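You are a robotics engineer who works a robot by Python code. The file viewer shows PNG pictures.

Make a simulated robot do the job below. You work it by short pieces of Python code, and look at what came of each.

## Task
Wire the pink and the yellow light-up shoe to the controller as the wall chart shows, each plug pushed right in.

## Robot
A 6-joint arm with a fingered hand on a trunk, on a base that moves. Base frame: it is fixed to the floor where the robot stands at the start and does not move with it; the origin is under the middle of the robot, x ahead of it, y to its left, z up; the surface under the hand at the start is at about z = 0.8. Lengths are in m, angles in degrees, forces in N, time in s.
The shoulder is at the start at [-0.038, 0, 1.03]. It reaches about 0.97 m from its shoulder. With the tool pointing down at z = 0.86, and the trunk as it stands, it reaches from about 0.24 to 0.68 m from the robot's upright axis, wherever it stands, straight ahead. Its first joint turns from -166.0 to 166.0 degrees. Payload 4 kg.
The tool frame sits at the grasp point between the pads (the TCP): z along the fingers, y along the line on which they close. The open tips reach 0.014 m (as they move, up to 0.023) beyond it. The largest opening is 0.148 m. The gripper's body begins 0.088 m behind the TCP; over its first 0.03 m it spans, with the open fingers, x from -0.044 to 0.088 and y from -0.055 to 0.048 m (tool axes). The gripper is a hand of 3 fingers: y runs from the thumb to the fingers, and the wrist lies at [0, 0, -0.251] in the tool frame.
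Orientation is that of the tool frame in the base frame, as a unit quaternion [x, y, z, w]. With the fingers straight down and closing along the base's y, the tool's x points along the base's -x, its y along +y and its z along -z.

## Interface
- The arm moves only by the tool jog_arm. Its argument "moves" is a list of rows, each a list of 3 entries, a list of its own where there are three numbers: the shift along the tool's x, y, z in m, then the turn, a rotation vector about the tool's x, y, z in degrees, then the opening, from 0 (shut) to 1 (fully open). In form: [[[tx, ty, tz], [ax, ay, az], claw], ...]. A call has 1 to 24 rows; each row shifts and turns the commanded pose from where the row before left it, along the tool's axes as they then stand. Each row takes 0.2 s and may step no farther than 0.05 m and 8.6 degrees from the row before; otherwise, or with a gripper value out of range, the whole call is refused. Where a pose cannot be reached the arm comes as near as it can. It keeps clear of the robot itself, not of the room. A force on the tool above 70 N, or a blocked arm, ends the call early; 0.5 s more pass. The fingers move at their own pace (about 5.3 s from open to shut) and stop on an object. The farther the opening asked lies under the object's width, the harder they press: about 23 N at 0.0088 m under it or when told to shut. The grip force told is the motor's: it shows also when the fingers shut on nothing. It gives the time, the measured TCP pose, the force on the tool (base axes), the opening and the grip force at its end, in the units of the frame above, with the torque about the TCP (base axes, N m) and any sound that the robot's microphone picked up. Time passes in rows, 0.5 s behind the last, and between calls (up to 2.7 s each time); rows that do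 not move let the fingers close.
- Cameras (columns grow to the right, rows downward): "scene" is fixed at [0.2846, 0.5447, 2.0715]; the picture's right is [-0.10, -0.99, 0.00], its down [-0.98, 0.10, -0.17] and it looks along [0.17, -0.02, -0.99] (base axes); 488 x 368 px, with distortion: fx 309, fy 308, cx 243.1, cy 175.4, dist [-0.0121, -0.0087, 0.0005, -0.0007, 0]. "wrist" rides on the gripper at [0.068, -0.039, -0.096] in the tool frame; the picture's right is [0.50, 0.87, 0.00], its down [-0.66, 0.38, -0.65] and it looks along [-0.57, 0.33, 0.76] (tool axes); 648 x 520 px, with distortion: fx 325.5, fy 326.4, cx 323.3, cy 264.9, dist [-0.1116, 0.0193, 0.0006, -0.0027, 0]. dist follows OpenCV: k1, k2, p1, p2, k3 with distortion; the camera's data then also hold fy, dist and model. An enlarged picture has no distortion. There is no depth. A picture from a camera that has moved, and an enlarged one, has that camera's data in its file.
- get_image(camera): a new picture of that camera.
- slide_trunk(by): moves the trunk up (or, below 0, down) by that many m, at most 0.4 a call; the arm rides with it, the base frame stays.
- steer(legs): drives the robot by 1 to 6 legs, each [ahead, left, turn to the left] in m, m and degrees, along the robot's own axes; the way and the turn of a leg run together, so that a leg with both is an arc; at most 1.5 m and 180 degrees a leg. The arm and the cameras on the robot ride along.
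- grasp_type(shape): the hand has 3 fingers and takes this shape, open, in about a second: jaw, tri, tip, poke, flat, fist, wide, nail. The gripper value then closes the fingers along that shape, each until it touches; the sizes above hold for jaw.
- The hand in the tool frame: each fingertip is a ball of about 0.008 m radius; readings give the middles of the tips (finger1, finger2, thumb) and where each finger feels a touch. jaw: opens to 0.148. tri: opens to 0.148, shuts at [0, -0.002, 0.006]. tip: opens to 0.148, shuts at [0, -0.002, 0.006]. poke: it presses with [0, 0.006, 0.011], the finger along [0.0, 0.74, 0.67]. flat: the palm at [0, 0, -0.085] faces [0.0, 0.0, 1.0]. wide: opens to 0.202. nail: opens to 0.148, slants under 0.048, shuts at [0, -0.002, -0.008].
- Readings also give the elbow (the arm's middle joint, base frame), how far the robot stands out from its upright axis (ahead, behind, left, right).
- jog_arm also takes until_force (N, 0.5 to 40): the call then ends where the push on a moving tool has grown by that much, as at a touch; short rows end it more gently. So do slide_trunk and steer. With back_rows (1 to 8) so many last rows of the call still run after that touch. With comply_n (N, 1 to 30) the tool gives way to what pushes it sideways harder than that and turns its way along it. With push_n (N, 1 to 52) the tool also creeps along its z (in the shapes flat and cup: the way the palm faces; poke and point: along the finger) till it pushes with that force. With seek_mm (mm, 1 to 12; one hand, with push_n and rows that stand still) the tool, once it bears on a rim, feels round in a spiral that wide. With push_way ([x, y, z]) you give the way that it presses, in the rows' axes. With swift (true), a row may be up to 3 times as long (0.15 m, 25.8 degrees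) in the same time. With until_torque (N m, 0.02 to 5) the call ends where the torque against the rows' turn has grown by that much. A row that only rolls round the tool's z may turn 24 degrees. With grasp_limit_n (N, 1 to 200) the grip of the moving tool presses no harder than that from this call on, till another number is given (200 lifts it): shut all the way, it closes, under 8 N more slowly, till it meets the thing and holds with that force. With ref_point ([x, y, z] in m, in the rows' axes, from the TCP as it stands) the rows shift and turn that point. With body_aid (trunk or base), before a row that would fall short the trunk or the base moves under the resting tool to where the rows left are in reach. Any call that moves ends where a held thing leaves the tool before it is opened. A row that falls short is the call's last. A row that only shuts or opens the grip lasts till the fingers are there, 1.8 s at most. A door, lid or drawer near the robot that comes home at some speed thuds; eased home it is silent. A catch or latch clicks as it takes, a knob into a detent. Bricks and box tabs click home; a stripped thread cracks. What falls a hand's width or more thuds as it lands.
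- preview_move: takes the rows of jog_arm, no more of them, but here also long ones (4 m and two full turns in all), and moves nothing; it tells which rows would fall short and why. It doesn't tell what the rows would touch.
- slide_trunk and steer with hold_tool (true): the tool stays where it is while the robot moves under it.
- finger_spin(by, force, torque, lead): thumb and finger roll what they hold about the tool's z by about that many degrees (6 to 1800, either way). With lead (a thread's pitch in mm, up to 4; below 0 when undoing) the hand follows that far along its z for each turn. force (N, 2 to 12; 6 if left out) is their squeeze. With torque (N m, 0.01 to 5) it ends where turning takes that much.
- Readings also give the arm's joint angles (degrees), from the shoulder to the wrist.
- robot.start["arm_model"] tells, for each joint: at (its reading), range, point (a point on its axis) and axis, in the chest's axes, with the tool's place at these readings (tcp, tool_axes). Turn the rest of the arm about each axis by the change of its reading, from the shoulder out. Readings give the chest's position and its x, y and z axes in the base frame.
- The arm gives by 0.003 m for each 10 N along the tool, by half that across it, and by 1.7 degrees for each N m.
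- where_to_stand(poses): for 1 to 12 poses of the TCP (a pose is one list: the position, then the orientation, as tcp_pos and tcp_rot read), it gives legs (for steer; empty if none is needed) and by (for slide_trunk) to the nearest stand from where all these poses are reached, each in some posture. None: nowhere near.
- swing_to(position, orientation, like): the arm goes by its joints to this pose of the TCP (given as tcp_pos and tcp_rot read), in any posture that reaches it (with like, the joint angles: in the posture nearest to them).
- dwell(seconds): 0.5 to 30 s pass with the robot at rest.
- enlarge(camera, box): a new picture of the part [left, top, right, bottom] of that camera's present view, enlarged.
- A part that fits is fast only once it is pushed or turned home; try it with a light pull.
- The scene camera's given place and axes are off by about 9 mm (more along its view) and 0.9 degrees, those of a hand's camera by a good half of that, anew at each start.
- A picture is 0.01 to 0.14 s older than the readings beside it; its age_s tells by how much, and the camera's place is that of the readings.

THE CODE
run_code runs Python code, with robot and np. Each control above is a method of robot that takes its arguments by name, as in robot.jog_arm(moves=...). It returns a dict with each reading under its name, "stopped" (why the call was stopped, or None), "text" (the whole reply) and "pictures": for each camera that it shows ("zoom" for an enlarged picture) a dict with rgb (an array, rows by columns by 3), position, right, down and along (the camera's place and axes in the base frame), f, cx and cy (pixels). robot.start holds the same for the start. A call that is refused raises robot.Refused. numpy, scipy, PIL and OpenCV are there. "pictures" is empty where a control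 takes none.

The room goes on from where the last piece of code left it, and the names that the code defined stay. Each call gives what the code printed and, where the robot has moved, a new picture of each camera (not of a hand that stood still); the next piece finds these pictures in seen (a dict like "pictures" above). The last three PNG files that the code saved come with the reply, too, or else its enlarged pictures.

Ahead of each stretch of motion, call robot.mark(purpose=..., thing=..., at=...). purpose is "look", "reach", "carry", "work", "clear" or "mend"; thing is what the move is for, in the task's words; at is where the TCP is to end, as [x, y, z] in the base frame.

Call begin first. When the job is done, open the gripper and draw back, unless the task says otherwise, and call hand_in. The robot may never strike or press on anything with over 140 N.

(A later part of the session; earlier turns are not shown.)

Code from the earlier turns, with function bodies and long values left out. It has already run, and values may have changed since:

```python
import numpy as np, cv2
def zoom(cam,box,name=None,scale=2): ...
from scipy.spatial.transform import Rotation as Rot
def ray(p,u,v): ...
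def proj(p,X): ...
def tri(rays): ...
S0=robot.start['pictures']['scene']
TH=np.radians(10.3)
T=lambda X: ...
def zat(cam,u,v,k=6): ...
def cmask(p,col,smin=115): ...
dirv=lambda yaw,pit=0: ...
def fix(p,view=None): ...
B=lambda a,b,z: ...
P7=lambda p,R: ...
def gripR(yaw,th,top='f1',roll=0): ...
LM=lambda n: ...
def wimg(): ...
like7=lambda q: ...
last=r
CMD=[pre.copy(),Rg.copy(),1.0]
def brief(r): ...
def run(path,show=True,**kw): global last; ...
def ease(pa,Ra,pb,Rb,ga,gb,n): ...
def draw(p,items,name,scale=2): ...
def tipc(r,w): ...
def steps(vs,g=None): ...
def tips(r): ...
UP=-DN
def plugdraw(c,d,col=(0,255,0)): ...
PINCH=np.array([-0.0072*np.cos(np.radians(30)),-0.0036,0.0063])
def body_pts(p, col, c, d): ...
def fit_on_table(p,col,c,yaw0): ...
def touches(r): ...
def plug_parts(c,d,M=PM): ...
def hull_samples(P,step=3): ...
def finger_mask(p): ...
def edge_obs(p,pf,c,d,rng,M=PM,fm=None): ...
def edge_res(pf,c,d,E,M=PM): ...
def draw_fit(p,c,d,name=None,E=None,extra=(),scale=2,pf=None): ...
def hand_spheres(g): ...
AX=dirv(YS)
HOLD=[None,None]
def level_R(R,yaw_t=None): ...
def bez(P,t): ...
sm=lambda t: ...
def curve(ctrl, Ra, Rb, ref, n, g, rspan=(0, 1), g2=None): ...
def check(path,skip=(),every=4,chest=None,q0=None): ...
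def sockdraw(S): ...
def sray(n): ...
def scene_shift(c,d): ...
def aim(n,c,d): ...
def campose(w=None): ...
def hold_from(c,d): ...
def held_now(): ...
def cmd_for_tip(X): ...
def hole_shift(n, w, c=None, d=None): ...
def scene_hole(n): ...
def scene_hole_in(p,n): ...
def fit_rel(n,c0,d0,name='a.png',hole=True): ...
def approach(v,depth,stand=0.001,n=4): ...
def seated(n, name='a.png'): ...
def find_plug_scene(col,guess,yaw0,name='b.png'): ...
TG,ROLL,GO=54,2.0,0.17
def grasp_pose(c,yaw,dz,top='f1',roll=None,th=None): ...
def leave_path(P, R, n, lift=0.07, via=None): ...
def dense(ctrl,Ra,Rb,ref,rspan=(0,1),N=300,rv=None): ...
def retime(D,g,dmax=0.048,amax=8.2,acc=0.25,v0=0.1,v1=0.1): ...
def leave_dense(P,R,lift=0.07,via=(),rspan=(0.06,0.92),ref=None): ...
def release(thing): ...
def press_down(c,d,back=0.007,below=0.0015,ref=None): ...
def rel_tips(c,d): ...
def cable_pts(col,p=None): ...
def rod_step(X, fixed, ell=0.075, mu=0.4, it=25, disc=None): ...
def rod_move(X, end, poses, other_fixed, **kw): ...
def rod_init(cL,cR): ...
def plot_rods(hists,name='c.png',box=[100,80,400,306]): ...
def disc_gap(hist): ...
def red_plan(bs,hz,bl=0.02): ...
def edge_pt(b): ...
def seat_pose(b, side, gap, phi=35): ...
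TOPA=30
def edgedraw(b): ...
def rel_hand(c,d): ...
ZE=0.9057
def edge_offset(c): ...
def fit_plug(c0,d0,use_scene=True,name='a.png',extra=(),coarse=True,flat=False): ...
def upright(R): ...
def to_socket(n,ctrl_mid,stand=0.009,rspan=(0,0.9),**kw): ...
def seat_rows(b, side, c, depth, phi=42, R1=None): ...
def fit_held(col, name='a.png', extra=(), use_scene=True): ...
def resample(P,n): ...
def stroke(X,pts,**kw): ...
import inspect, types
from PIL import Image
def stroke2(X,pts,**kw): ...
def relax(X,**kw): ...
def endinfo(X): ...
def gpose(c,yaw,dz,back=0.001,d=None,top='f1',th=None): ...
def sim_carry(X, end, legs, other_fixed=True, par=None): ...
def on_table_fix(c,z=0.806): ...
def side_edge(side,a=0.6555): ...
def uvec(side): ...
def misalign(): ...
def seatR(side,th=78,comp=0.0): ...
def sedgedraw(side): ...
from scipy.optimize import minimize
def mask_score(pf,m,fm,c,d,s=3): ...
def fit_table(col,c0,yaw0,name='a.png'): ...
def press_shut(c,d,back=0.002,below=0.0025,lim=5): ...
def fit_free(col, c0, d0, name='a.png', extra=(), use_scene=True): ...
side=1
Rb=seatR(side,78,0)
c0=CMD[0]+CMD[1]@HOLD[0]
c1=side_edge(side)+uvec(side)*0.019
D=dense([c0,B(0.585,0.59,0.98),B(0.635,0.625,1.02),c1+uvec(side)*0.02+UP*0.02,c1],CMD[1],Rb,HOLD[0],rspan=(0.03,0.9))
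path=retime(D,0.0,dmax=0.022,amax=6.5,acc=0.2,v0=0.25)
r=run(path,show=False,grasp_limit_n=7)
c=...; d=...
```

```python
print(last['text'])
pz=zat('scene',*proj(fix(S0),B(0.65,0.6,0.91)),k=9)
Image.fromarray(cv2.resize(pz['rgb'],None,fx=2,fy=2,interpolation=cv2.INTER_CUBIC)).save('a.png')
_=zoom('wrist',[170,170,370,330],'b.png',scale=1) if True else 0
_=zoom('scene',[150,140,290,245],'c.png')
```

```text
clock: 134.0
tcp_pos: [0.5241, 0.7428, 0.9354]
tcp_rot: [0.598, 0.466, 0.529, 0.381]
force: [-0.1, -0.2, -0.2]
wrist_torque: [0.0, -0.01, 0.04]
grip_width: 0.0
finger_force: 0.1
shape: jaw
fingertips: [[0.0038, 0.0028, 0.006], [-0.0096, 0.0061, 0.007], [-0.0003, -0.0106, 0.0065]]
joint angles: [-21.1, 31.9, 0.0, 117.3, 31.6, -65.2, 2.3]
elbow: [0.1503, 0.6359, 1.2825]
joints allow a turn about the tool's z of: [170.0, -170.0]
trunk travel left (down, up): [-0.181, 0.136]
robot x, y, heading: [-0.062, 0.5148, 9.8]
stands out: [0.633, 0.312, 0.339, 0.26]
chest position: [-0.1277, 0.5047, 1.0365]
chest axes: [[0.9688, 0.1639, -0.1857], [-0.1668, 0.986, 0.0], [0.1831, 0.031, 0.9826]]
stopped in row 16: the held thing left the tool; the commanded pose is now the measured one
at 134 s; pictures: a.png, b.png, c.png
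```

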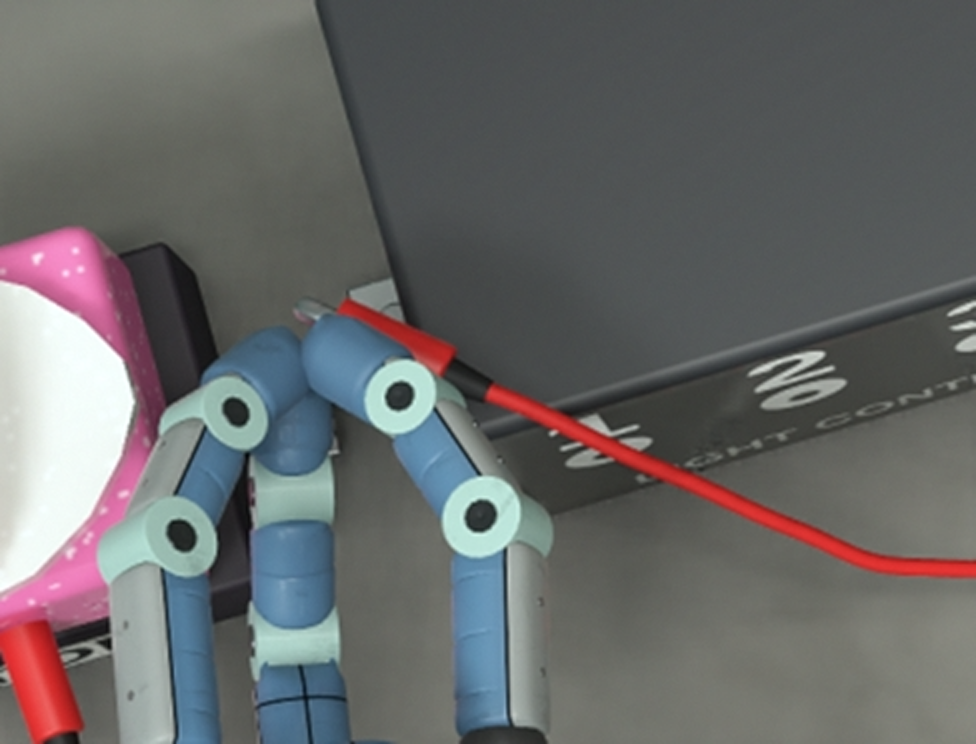

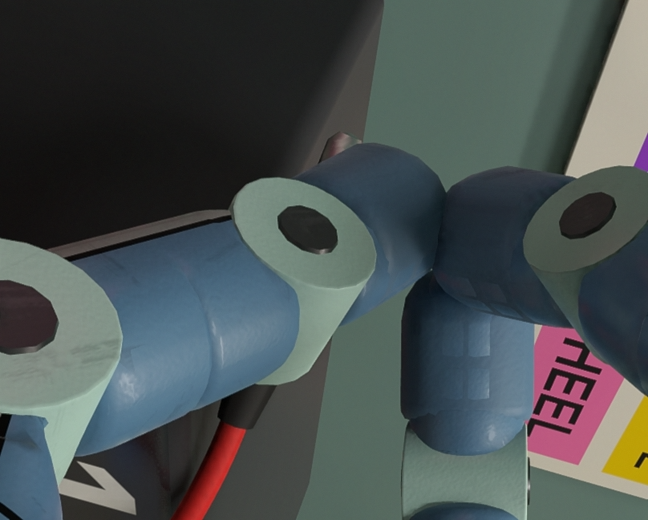

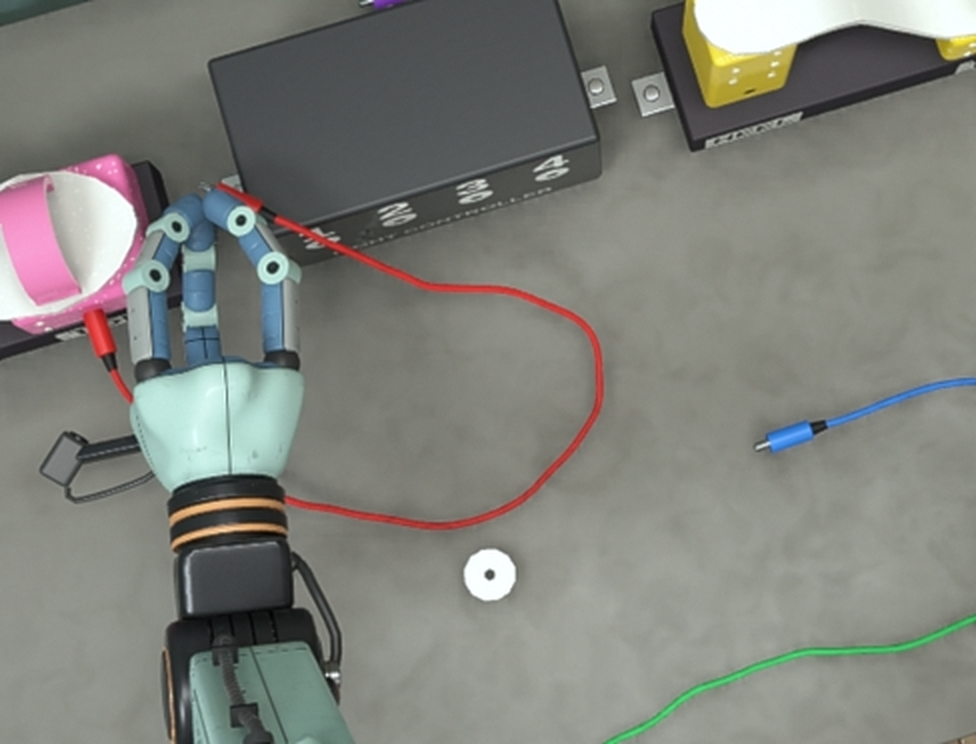

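```python
pw=zoom('wrist',[170,170,370,330]);print(pw['rgb'].shape);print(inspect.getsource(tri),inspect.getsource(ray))
A_=tri([ray(fix(pz),296/2-.25,305/2-.25),ray(fix(pw),346,133)]);B_=tri([ray(fix(pz),488/2-.25,392/2-.25),ray(fix(pw),234,421)])
print(A_,B_)
A_,B_=A_[0],B_[0];print(T(A_),T(B_),np.linalg.norm(A_-B_))
d=(A_-B_)/np.linalg.norm(A_-B_);c=(A_+B_)/2
c,d=fit_plug(c,d,extra=sedgedraw(1)+[(np.array([B(0.6355,0.615,ZE),B(0.6355,0.56,ZE)]),(0,255,255)),(np.array([B(0.6355,0.615,ZE),B(0.6355,0.615,0.8)]),(0,255,255))])
```

```text
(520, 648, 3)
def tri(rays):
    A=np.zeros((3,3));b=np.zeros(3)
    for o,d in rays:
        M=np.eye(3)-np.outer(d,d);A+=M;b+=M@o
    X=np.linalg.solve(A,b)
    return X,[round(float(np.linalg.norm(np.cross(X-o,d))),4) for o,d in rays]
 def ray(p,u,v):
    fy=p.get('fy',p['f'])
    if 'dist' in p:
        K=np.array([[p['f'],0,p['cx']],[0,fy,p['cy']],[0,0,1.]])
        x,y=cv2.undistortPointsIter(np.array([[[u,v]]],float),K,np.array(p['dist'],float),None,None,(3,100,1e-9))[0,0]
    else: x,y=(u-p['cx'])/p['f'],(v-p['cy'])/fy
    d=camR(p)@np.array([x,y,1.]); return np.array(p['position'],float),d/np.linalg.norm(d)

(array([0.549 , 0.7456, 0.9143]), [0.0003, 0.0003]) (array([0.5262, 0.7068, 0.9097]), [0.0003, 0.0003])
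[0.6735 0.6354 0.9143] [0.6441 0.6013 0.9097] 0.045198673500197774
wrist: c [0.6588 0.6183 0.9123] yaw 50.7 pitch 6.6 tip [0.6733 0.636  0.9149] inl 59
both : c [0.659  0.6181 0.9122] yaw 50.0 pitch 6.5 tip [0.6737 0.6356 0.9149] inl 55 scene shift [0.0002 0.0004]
at 134 s; pictures: a.png
```

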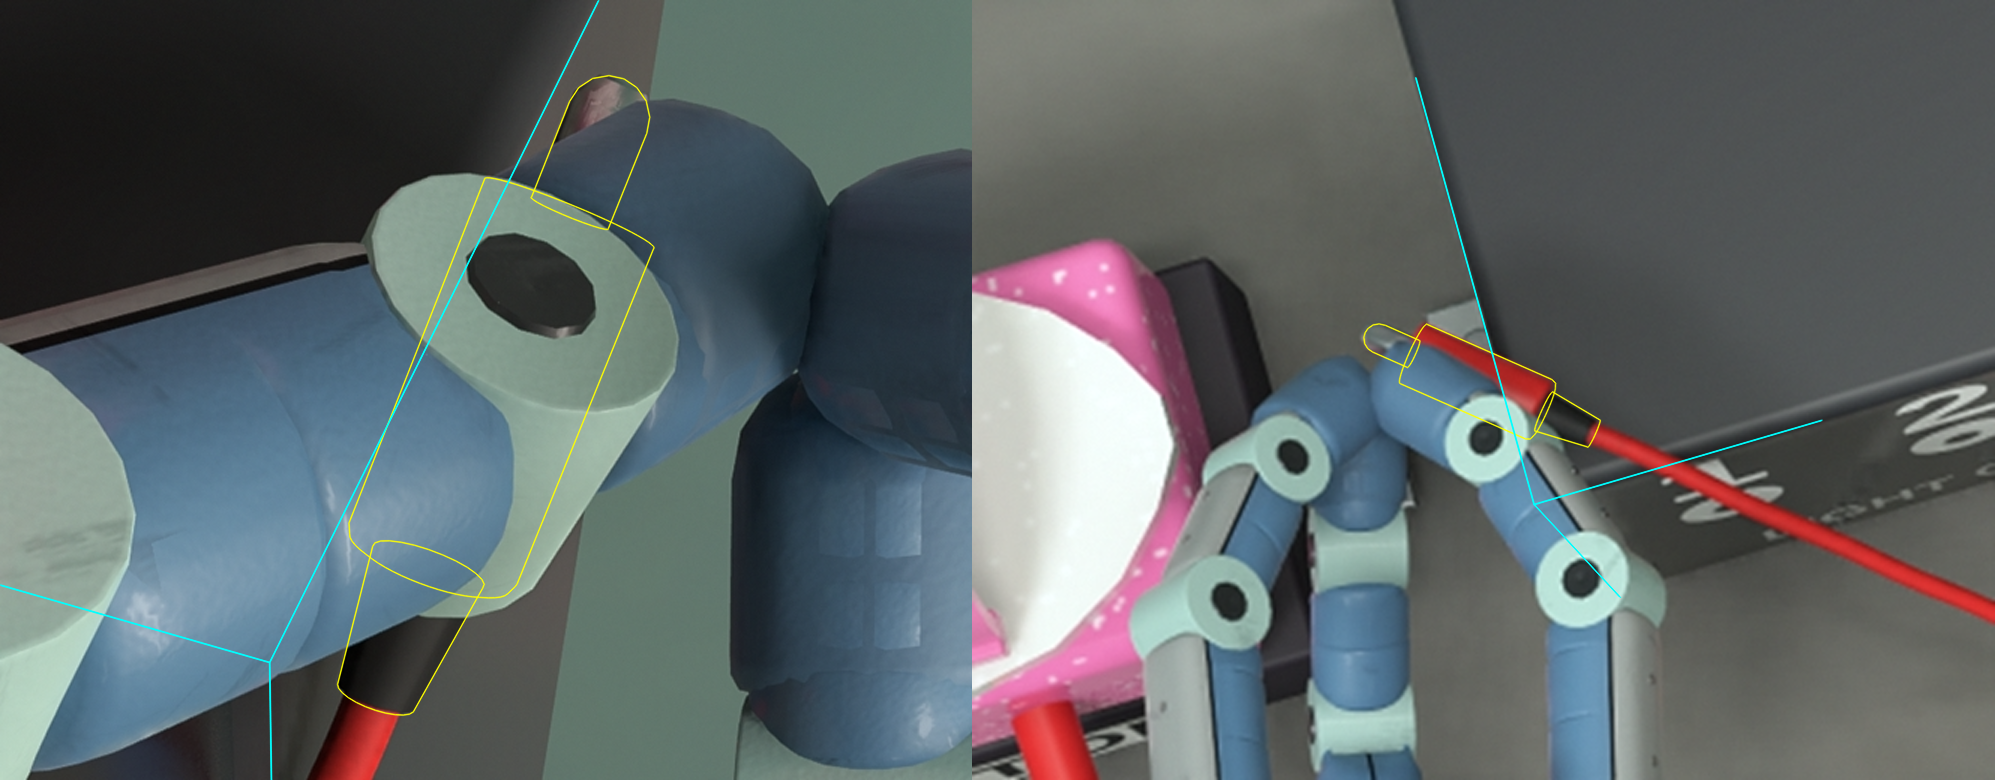

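```python
ZT=0.9047
def fing_caps(g):
    r=0.0095+0.074*g;out=[]
    for i,a in enumerate((30,150,-90)):
        e=dirv(np.radians(a));P=[e*r+[0,0,0.0048],e*(0.028+g*0.05)+[0,0,-0.012-0.005*g],e*(0.047+g*0.02)+[0,0,-0.042-0.006*g]]
        for t in np.linspace(0,1,6): out.append((P[0]+(P[1]-P[0])*t,0.008+0.001*t,'d%d_%.1f'%(i,t)))
        for t in np.linspace(0.25,1,4): out.append((P[1]+(P[2]-P[1])*t,0.009+0.002*t,'m%d_%.1f'%(i,t)))
    return out
def boxgap(p,R,g):
    lo=np.array([0.6355,0.415,0.8]);hi=np.array([0.745,0.615,ZT]);res={}
    for cc,rad,nm in fing_caps(g):
        X=T(p+R@cc);dd=np.maximum(lo-X,X-hi);dd=(np.linalg.norm(np.maximum(dd,0)) if dd.max()>0 else dd.max())-rad
        if nm[1] not in res or dd*1000<res[nm[1]][0]: res[nm[1]]=(round(dd*1000,1),nm)
    return res['1'],res['2']
BALL=np.array([-0.0066,-0.0038,0.0048])
cR,dR=c.copy(),d.copy()
for yw in (40,44,48):
  for th in (64,70):
    for ro in (10,15,20):
        R=gripR(TH+np.radians(yw),th,roll=ROLL-ro);P=c-d*0.001
        l=np.cross(UP,dirv(TH+np.radians(yw)));u=UP*np.cos(np.radians(ro))+l*np.sin(np.radians(ro))
        hs=(ZT+0.008-0.0133*np.sin(np.radians(ro))-P[2])/u[2];p=P+u*hs-R@BALL
        print(yw,th,ro,'hs %.1f'%(hs*1000),boxgap(p,R,0.08),boxgap(p,R,0.16))
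```

```text
40 64 10 hs -1.8 ((np.float64(-0.5), 'd1_0.0'), (np.float64(3.1), 'd2_0.6')) ((np.float64(-2.5), 'd1_0.0'), (np.float64(5.2), 'd2_0.6'))
40 64 15 hs -3.0 ((np.float64(-0.5), 'd1_0.0'), (np.float64(2.1), 'd2_0.6')) ((np.float64(-2.0), 'd1_0.0'), (np.float64(4.3), 'd2_0.6'))
40 64 20 hs -4.2 ((np.float64(-0.5), 'd1_0.0'), (np.float64(1.2), 'd2_0.8')) ((np.float64(-1.5), 'd1_0.0'), (np.float64(3.1), 'd2_0.6'))
40 70 10 hs -1.8 ((np.float64(-1.4), 'd1_1.0'), (np.float64(2.8), 'd2_0.6')) ((np.float64(-2.7), 'd1_0.8'), (np.float64(5.2), 'd2_0.6'))
40 70 15 hs -3.0 ((np.float64(-0.5), 'd1_0.0'), (np.float64(2.0), 'd2_0.6')) ((np.float64(-2.1), 'd1_0.0'), (np.float64(4.2), 'd2_0.6'))
40 70 20 hs -4.2 ((np.float64(-0.5), 'd1_0.0'), (np.float64(0.8), 'd2_0.8')) ((np.float64(-1.6), 'd1_0.0'), (np.float64(2.9), 'd2_0.6'))
44 64 10 hs -1.8 ((np.float64(-0.5), 'd1_0.0'), (np.float64(1.5), 'd2_0.6')) ((np.float64(-2.5), 'd1_0.0'), (np.float64(3.7), 'd2_0.6'))
44 64 15 hs -3.0 ((np.float64(-0.5), 'd1_0.0'), (np.float64(0.6), 'd2_0.6')) ((np.float64(-2.0), 'd1_0.0'), (np.float64(2.7), 'd2_0.6'))
44 64 20 hs -4.2 ((np.float64(-0.5), 'd1_0.0'), (np.float64(-0.4), 'd2_0.8')) ((np.float64(-1.5), 'd1_0.0'), (np.float64(1.5), 'd2_0.6'))
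44 70 10 hs -1.8 ((np.float64(-1.4), 'd1_1.0'), (np.float64(1.2), 'd2_0.6')) ((np.float64(-2.7), 'd1_0.8'), (np.float64(3.6), 'd2_0.6'))
44 70 15 hs -3.0 ((np.float64(-0.5), 'd1_0.0'), (np.float64(0.4), 'd2_0.6')) ((np.float64(-2.1), 'd1_0.0'), (np.float64(2.6), 'd2_0.6'))
44 70 20 hs -4.2 ((np.float64(-0.5), 'd1_0.0'), (np.float64(-0.8), 'd2_0.8')) ((np.float64(-1.6), 'd1_0.0'), (np.float64(1.3), 'd2_0.6'))
48 64 10 hs -1.8 ((np.float64(-0.5), 'd1_0.0'), (np.float64(-0.0), 'd2_0.6')) ((np.float64(-2.5), 'd1_0.0'), (np.float64(2.1), 'd2_0.6'))
48 64 15 hs -3.0 ((np.float64(-0.5), 'd1_0.0'), (np.float64(-1.0), 'd2_0.6')) ((np.float64(-2.0), 'd1_0.0'), (np.float64(1.2), 'd2_0.6'))
48 64 20 hs -4.2 ((np.float64(-0.5), 'd1_0.0'), (np.float64(-1.8), 'd2_0.8')) ((np.float64(-1.5), 'd1_0.0'), (np.float64(-0.1), 'd2_0.6'))
48 70 10 hs -1.8 ((np.float64(-1.4), 'd1_1.0'), (np.float64(-0.4), 'd2_0.6')) ((np.float64(-2.7), 'd1_0.8'), (np.float64(2.1), 'd2_0.6'))
48 70 15 hs -3.0 ((np.float64(-0.5), 'd1_0.0'), (np.float64(-1.1), 'd2_0.6')) ((np.float64(-2.1), 'd1_0.0'), (np.float64(1.0), 'd2_0.6'))
48 70 20 hs -4.2 ((np.float64(-0.5), 'd1_0.0'), (np.float64(-2.3), 'd2_0.8')) ((np.float64(-1.6), 'd1_0.0'), (np.float64(-0.3), 'd2_0.6'))
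at 134 s; pictures: none, as the robot has not moved
```

```python
yw,th,ro=43,70,16
RG=gripR(TH+np.radians(yw),th,roll=ROLL-ro)
l=np.cross(UP,dirv(TH+np.radians(yw)));uG=UP*np.cos(np.radians(ro))+l*np.sin(np.radians(ro))
PG=c-d*0.001-uG*0.003
P0=CMD[0]+CMD[1]@BALL
path=retime(dense([P0,P0+UP*0.02,PG+UP*0.04,PG+UP*0.016],CMD[1],RG,BALL,rspan=(0.0,0.85)),0.16,dmax=0.012,amax=7.5,acc=0.3,v0=0.25)
path=[(p,R,0.0 if i<2 else 0.16) for i,(p,R,g) in enumerate(path)]
check(path)
def pluggap(path,c,d):
    o=[]
    for p,R,g in path:
        o.append(round(1000*min(np.linalg.norm(X-c-d*np.clip((X-c)@d,-0.06,0.02))-rad-0.006 for X,rad in [(p+R@cc,rad) for cc,rad,_ in fing_caps(g)]),1))
    return o
print(pluggap(path,c,d))
robot.mark(purpose='mend',thing='red lead, dropped plug on the controller corner',at=[float(x) for x in PG-RG@BALL])
if min(pluggap(path,c,d))>3:
    r=run(path,show=False);c,d=fit_free('red',cR,dR,extra=sedgedraw(1));rel_tips(c,d)
```

```text
rows 11 step 0.005 6.7 ikerr 0.0 margin [143.  86.  26. 106.  50.  99.] min|J5| 46 max dq 15 end [  5.  29. 110. -57. -51.  73.] clear (0.0084, 'dip2', 'ctrl') at row 10
[np.float64(9.6), np.float64(12.0), np.float64(12.0), np.float64(14.0), np.float64(14.7), np.float64(13.6), np.float64(11.5), np.float64(8.8), np.float64(6.0), np.float64(3.8), np.float64(3.4)]
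stopped: None | T [0.6548 0.6192 0.9354] err mm [-1.3  2.2  1.6] deg [0.31 0.04 0.02] F [0.2 0.2 0.4]
wrist: c [0.6593 0.6191 0.9125] yaw 48.4 pitch 5.8 tip [0.6745 0.6362 0.9149] inl 206
both : c [0.6594 0.6191 0.9124] yaw 48.6 pitch 6.1 tip [0.6746 0.6363 0.9149] inl 205 scene shift [ 0.0002 -0.0001]
tips [array([14.9, -2.4, 37.7]), array([ -0.7, -20. ,  11.9]), array([ 2.4, 14.4, 10.2])] touch [] tcp [ 0.6 -2.2 22.6] lean 62.7
tips rel plug mm (fwd,left,up) [array([14.9,  5.6, 37.4]), array([ -0.7, -17.1,  15.9]), array([ 2.4, 16.2,  6.9])]
touch rel plug []
at 137 s; pictures: scene, wrist, a.png
```

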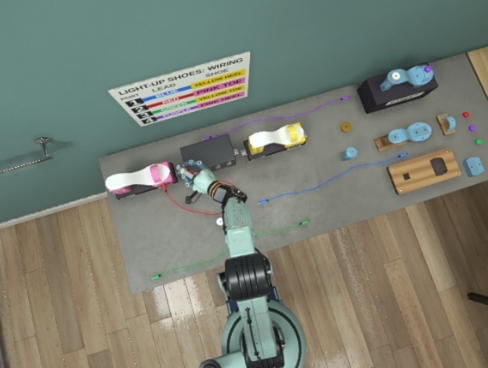

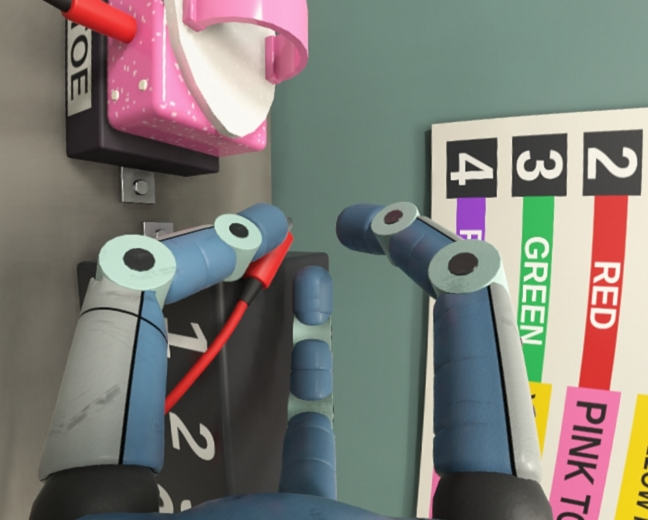

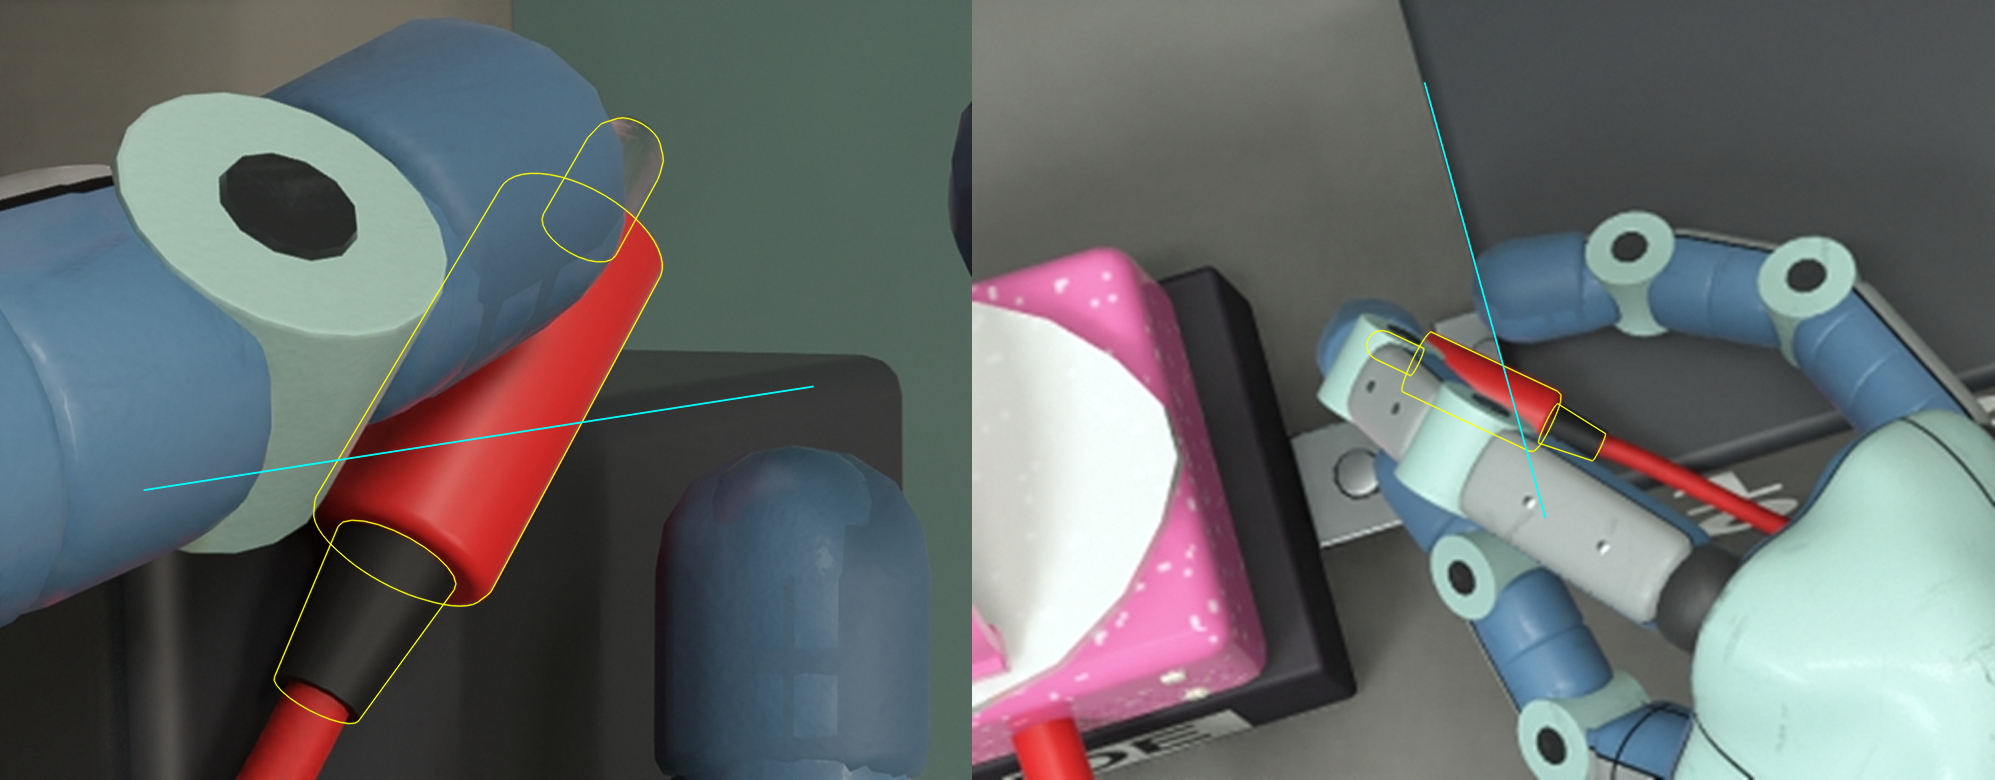

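```python
v=-UP*0.0175-l*0.0006-dirv(TH+np.radians(48))*0.0003
r=run(steps([v*w for w in (.2,.28,.25,.17,.1)]+[v*0]),show=False);print(tips(r),touches(r))
c,d=fit_free('red',c,d,extra=sedgedraw(1));rel_tips(c,d)
```

```text
stopped: None | T [0.6551 0.6169 0.9179] err mm [-1.2  0.6  1.6] deg [ 0.24 -0.03 -0.04] F [0.2 0.2 2.3]
[[0.6611 0.6283 0.9342]
 [0.6695 0.604  0.9132]
 [0.6471 0.6284 0.9026]] [None, array([0.6679, 0.5825, 0.9056]), None]
wrist: c [0.6592 0.6189 0.9124] yaw 49.7 pitch 6.8 tip [0.674  0.6363 0.9151] inl 246
both : c [0.6592 0.6189 0.9124] yaw 49.7 pitch 7.0 tip [0.674  0.6363 0.9152] inl 242 scene shift [-0.     -0.0002]
tips [array([11.9,  0.3, 21.2]), array([ -3.6, -17.3,  -2.4]), array([-0.8, 17.1, -6.3])] touch [None, array([-21.8, -28.6, -10.3]), None] tcp [-2.6  0.7  6.2] lean 61.6
tips rel plug mm (fwd,left,up) [array([11.9,  4.8, 20.6]), array([ -3.6, -17.4,   1.3]), array([-0.8, 15.4, -9.7])]
touch rel plug [None, array([-21.8, -30.2,  -4.1]), None]
at 138 s; pictures: scene, wrist, a.png
```

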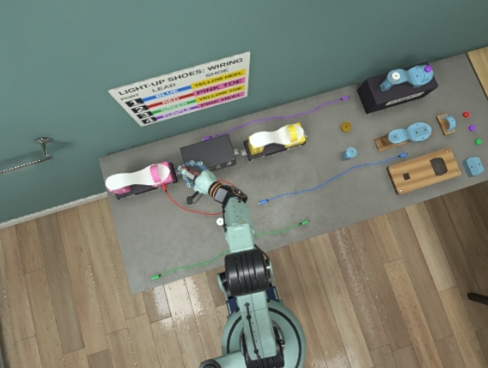

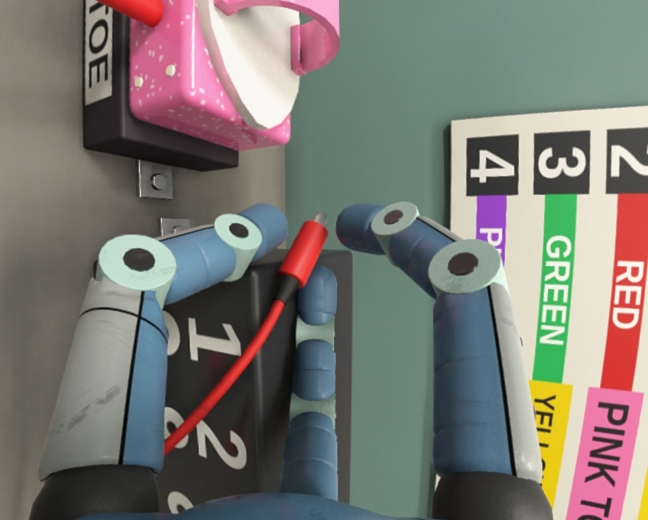

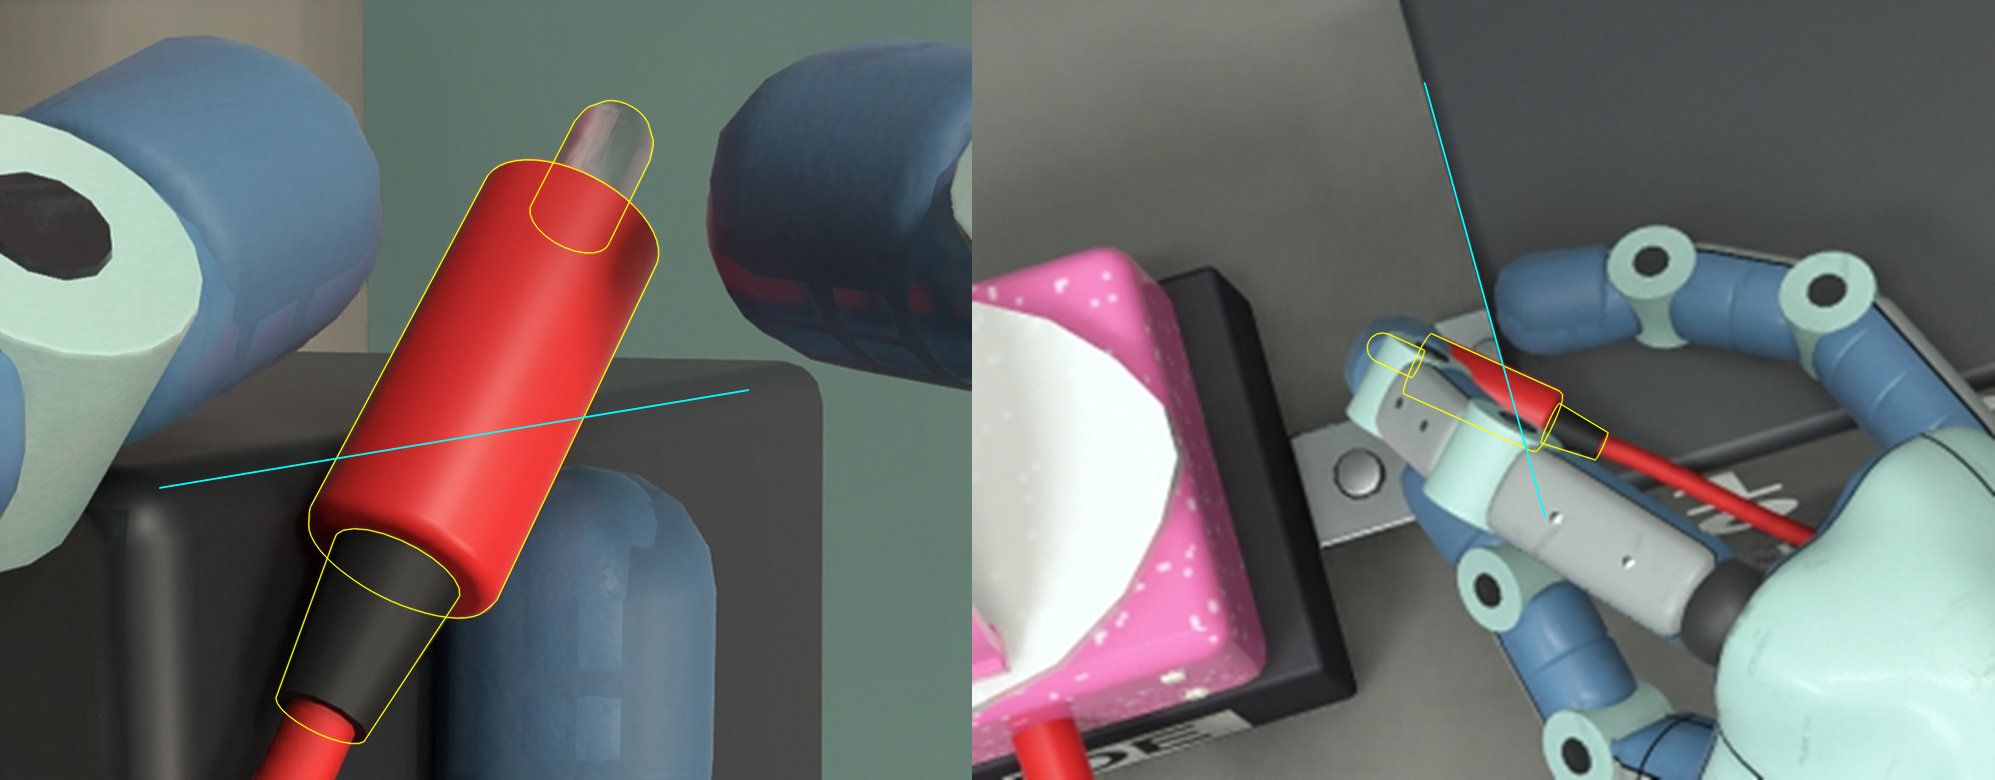

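```python
r=run(steps([-UP*0.0008,-UP*0.0007,-UP*0.0005,UP*0,UP*0,UP*0],g=0.0),show=False,grasp_limit_n=8)
print(r['grip_width'],r['finger_force'],T(r['mean force']),r['fingertips'])
c,d=fit_free('red',c,d,extra=sedgedraw(1));rel_tips(c,d)
```

```text
stopped: None | T [0.6566 0.6183 0.9156] err mm [0.4 1.9 1.3] deg [ 0.24 -0.03  0.15] F [-1.3  0.7  2.1]
0.0099 7.9 [-0.3471  0.4391  2.66  ] [[0.0069, 0.0038, 0.0052], [-0.0066, 0.0071, 0.0052], [-0.0003, -0.0145, 0.0063]]
wrist: c [0.6585 0.6204 0.9108] yaw 43.8 pitch -7.8 tip [0.675  0.6362 0.9077] inl 145
both : c [0.6585 0.6204 0.9108] yaw 43.8 pitch -7.8 tip [0.6749 0.6362 0.9077] inl 132 scene shift [-0.0007  0.0001]
tips [array([ 3.7, -2.3, 11.1]), array([  1.1, -11.9,   1.4]), array([ 2.1,  9.9, -4.3])] touch [array([ 4.3, -2. ,  6.5]), array([ 0.7, -6.6,  0.7]), array([ 1.2,  5.4, -2.4])] tcp [-3.1 -2.2  4.5] lean 77.4
tips rel plug mm (fwd,left,up) [array([ 3.7,  0.3, 11.3]), array([  1.1, -11.3,   4. ]), array([ 2.1,  8.7, -6.5])]
touch rel plug [array([ 4.3, -0.5,  6.7]), array([ 0.7, -6.3,  2.2]), array([ 1.2,  4.7, -3.6])]
at 140 s; pictures: scene, wrist, a.png
```

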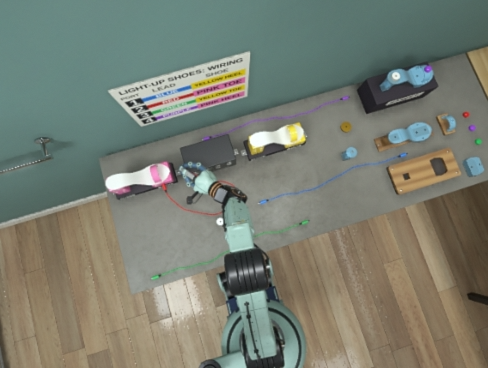

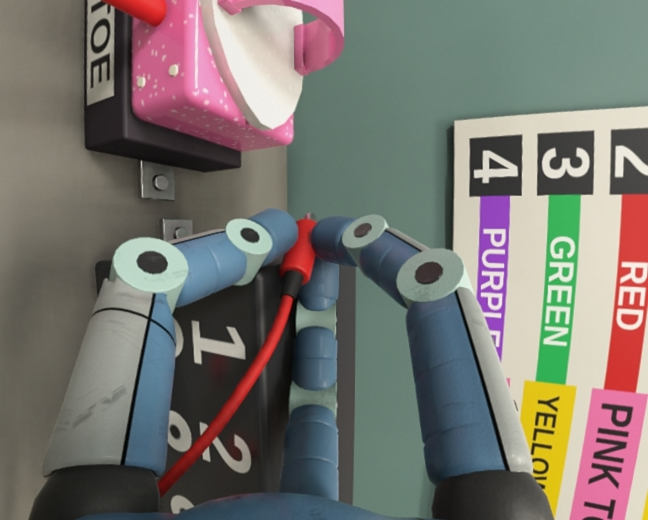

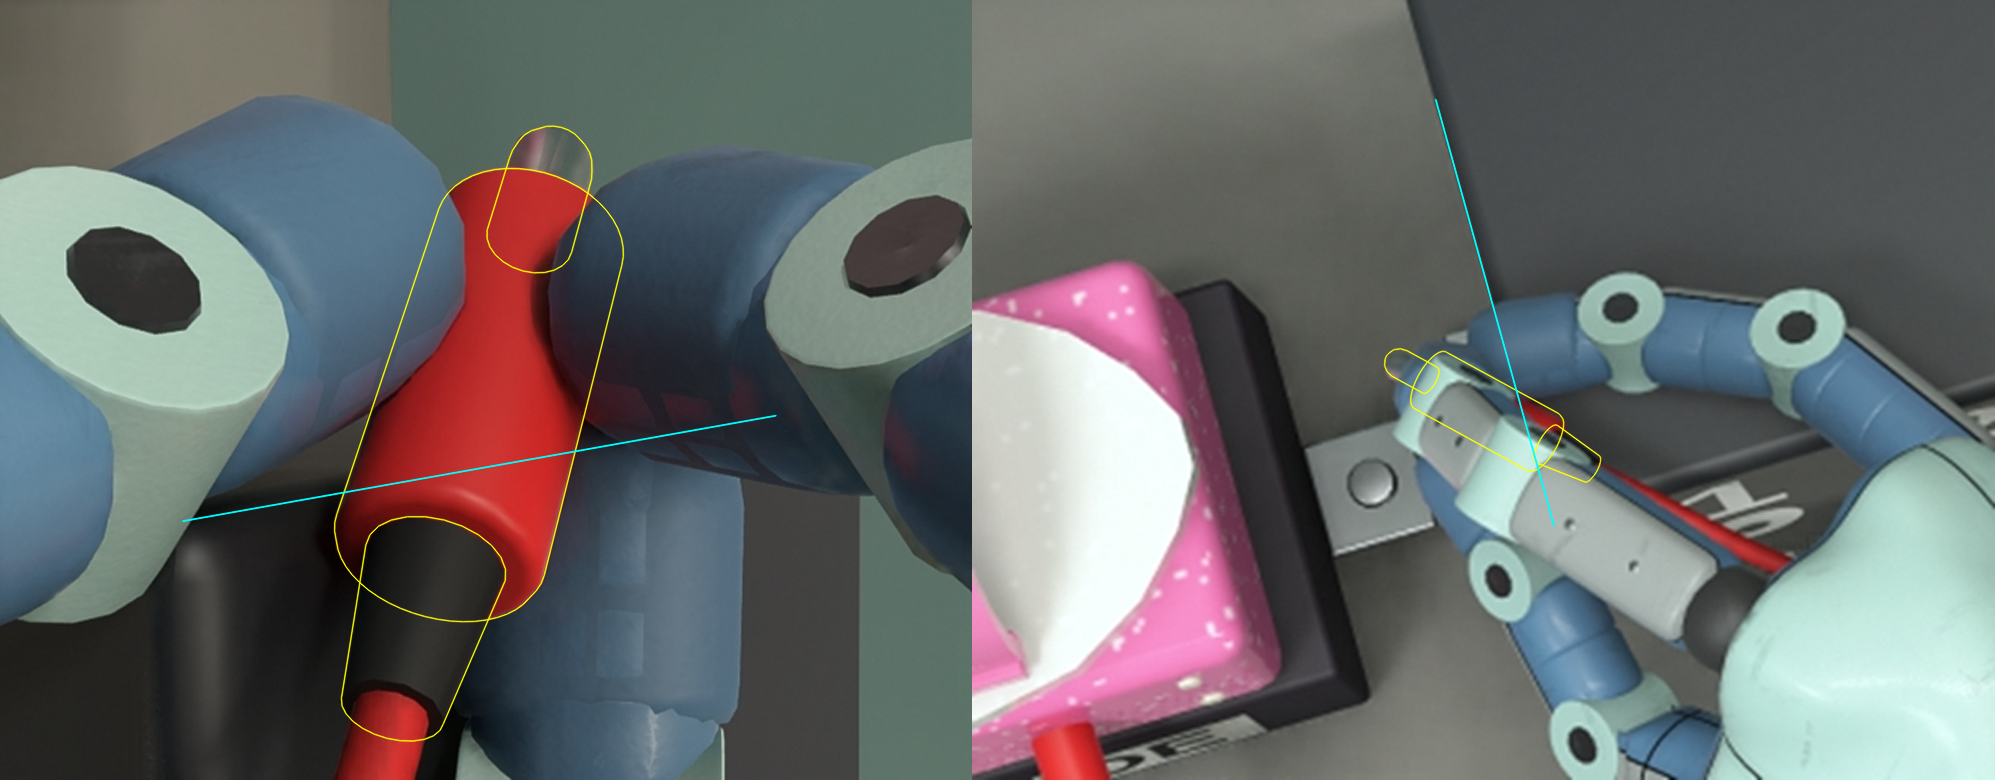

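```python
robot.mark(purpose='carry',thing='red lead, free plug, to port 2',at=[float(x) for x in LM('p2')-AX*0.017])
Rb=upright(CMD[1]);c0=CMD[0]+CMD[1]@HOLD[0];c1=LM('p2')-AX*(0.023+0.010)+UP*0.001
dh=dirv(TH+np.radians(40))
D=dense([c0,c0+UP*0.045,c0+UP*0.03-dh*0.09,c1-AX*0.035+UP*0.01,c1],CMD[1],Rb,HOLD[0],rspan=(0.1,0.92))
path=retime(D,0.0,dmax=0.014,amax=5,acc=0.2,v0=0.2);check(path)
r=run(path[:4],show=False);print(r['grip_width'],r['finger_force'],r['fingertips'])
c,d=fit_free('red',*held_now())
```

```text
rows 18 step 0.013 4.7 ikerr 0.0 margin [158.  81.  14. 107.  40. 100.] min|J5| 52 max dq 7 end [ -5.  37. 129.   7. -74.  58.] clear (-0.0013, 'dip2', 'ctrl') at row 0
stopped: None | T [0.6444 0.6085 0.9342] err mm [-1.5  0.9 -0.7] deg [ 0.32 -0.02  0.25] F [-0.2 -0.3 -0.1]
0.0101 5.3 [[0.0069, 0.0038, 0.0052], [-0.0078, 0.006, 0.0061], [-0.0001, -0.0156, 0.0061]]
wrist: c [0.6451 0.6122 0.9293] yaw 43.9 pitch -5.0 tip [0.6616 0.6281 0.9273] inl 170
both : c [0.6451 0.6122 0.9293] yaw 44.0 pitch -5.0 tip [0.6616 0.6281 0.9273] inl 160 scene shift [0. 0.]
tips [array([ 4.1, -2.3, 11.6]), array([  1.4, -11.6,   0.3]), array([ 1.8, 10.9, -4.1])] touch [array([ 4. , -1.3,  6.2]), array([ 0.7, -5.4,  0.2]), array([ 0.6,  5.2, -1.7])] tcp [-2.9 -2.1  5.3] lean 74.5
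at 141 s; pictures: scene, wrist, a.png
```

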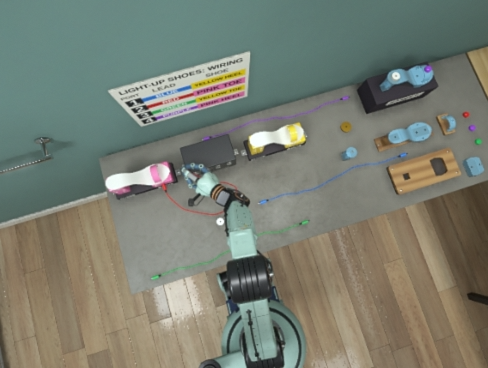

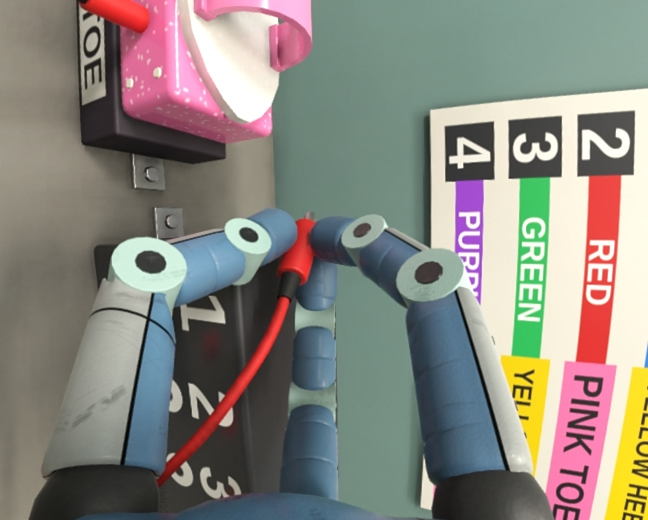

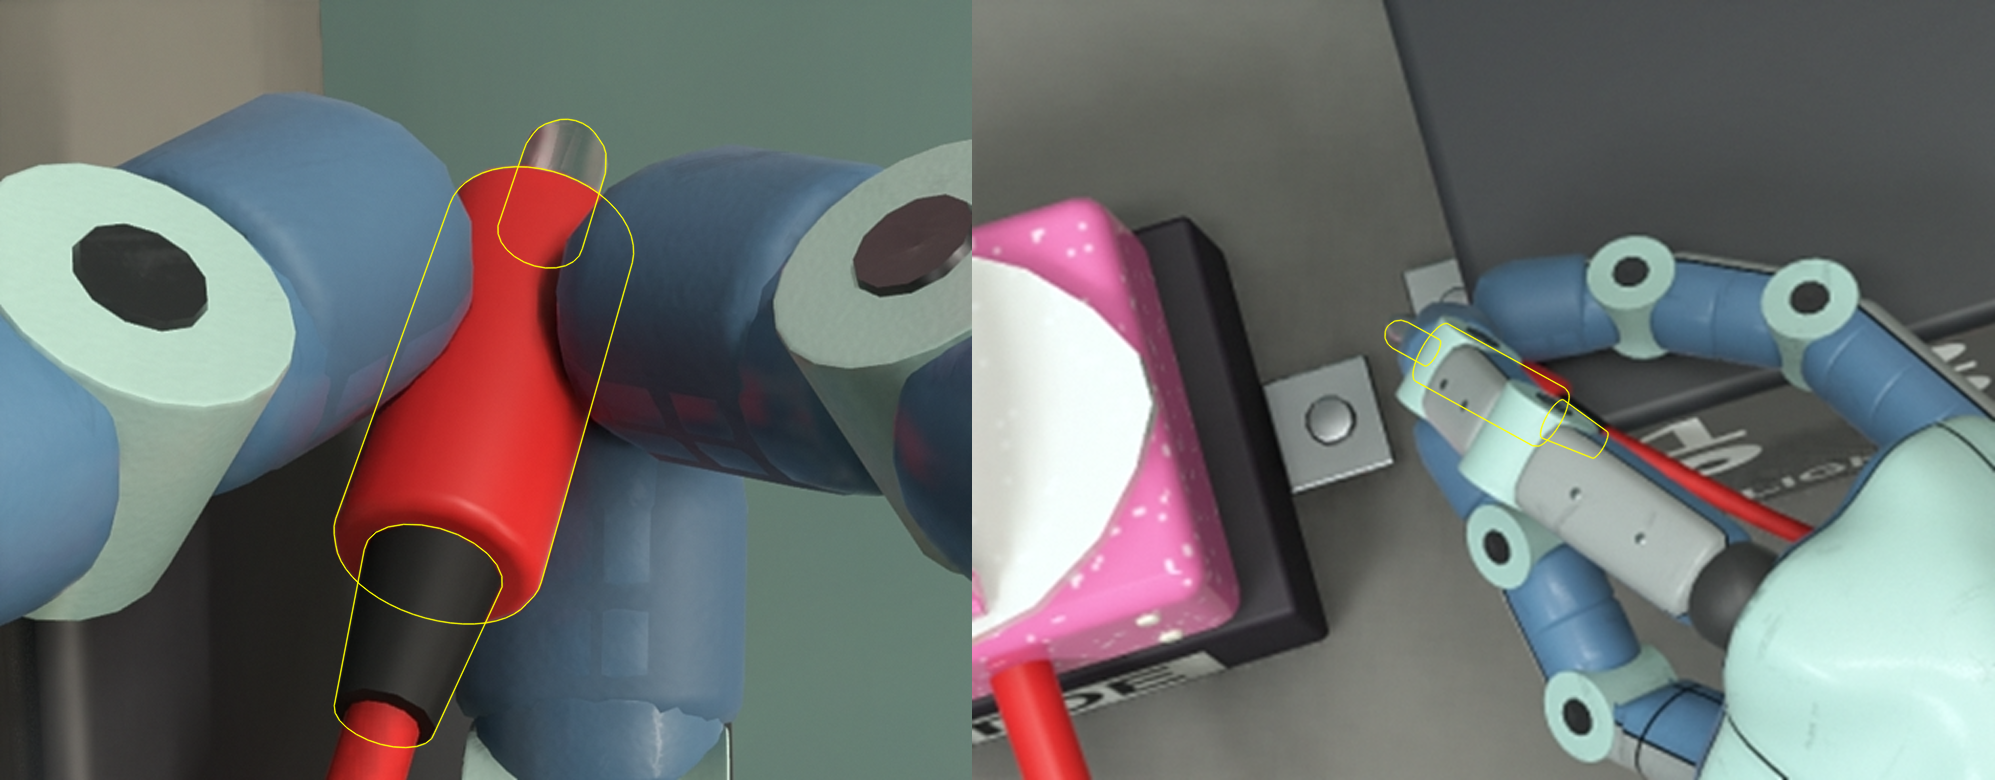

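```python
Rb=upright(CMD[1]);c0=CMD[0]+CMD[1]@HOLD[0]
D=dense([c0,c0+UP*0.005-dh*0.06,c1-AX*0.03+UP*0.01,c1],CMD[1],Rb,HOLD[0],rspan=(0.0,0.92))
path=retime(D,0.0,dmax=0.014,amax=5,acc=0.2,v0=0.3);check(path)
r=run(path,show=False);print(r['grip_width'],r['finger_force'],r['fingertips'])
if not r['stopped']: c,d=fit_free('red',*held_now(),extra=sockdraw(LM('p2')))
```

```text
rows 15 step 0.013 4.9 ikerr 0.0 margin [158.  83.  15. 109.  45. 101.] min|J5| 53 max dq 7 end [ -6.  35. 129.   9. -70.  57.] clear (0.0148, 'tip1', 'ctrl') at row 4
stopped: None | T [0.601  0.5369 0.8618] err mm [1.4 0.7 0.6] deg [ 0.07  0.02 -0.08] F [-0.2 -0.2 -0.4]
0.0099 6.1 [[0.0081, 0.0025, 0.0062], [-0.0078, 0.006, 0.0061], [-0.0001, -0.0156, 0.0061]]
wrist: c [0.6036 0.5401 0.856 ] yaw 0.5 pitch -2.4 tip [0.6266 0.5403 0.8551] inl 139
both : c [0.6035 0.5401 0.856 ] yaw 0.5 pitch -2.4 tip [0.6265 0.5403 0.8551] inl 139 scene shift [-0.0007 -0.0003]
tips [array([ 4.8, -0.9, 11.5]), array([  1.3, -11.9,  -0. ]), array([ 2. , 10.6, -4.5])] touch [array([ 4. , -0.4,  5.4]), array([ 0.8, -5.6, -0.1]), array([ 1.7,  5.4, -2.7])] tcp [-3.2 -2.3  4.8] lean 76.6
at 145 s; pictures: scene, wrist, a.png
```

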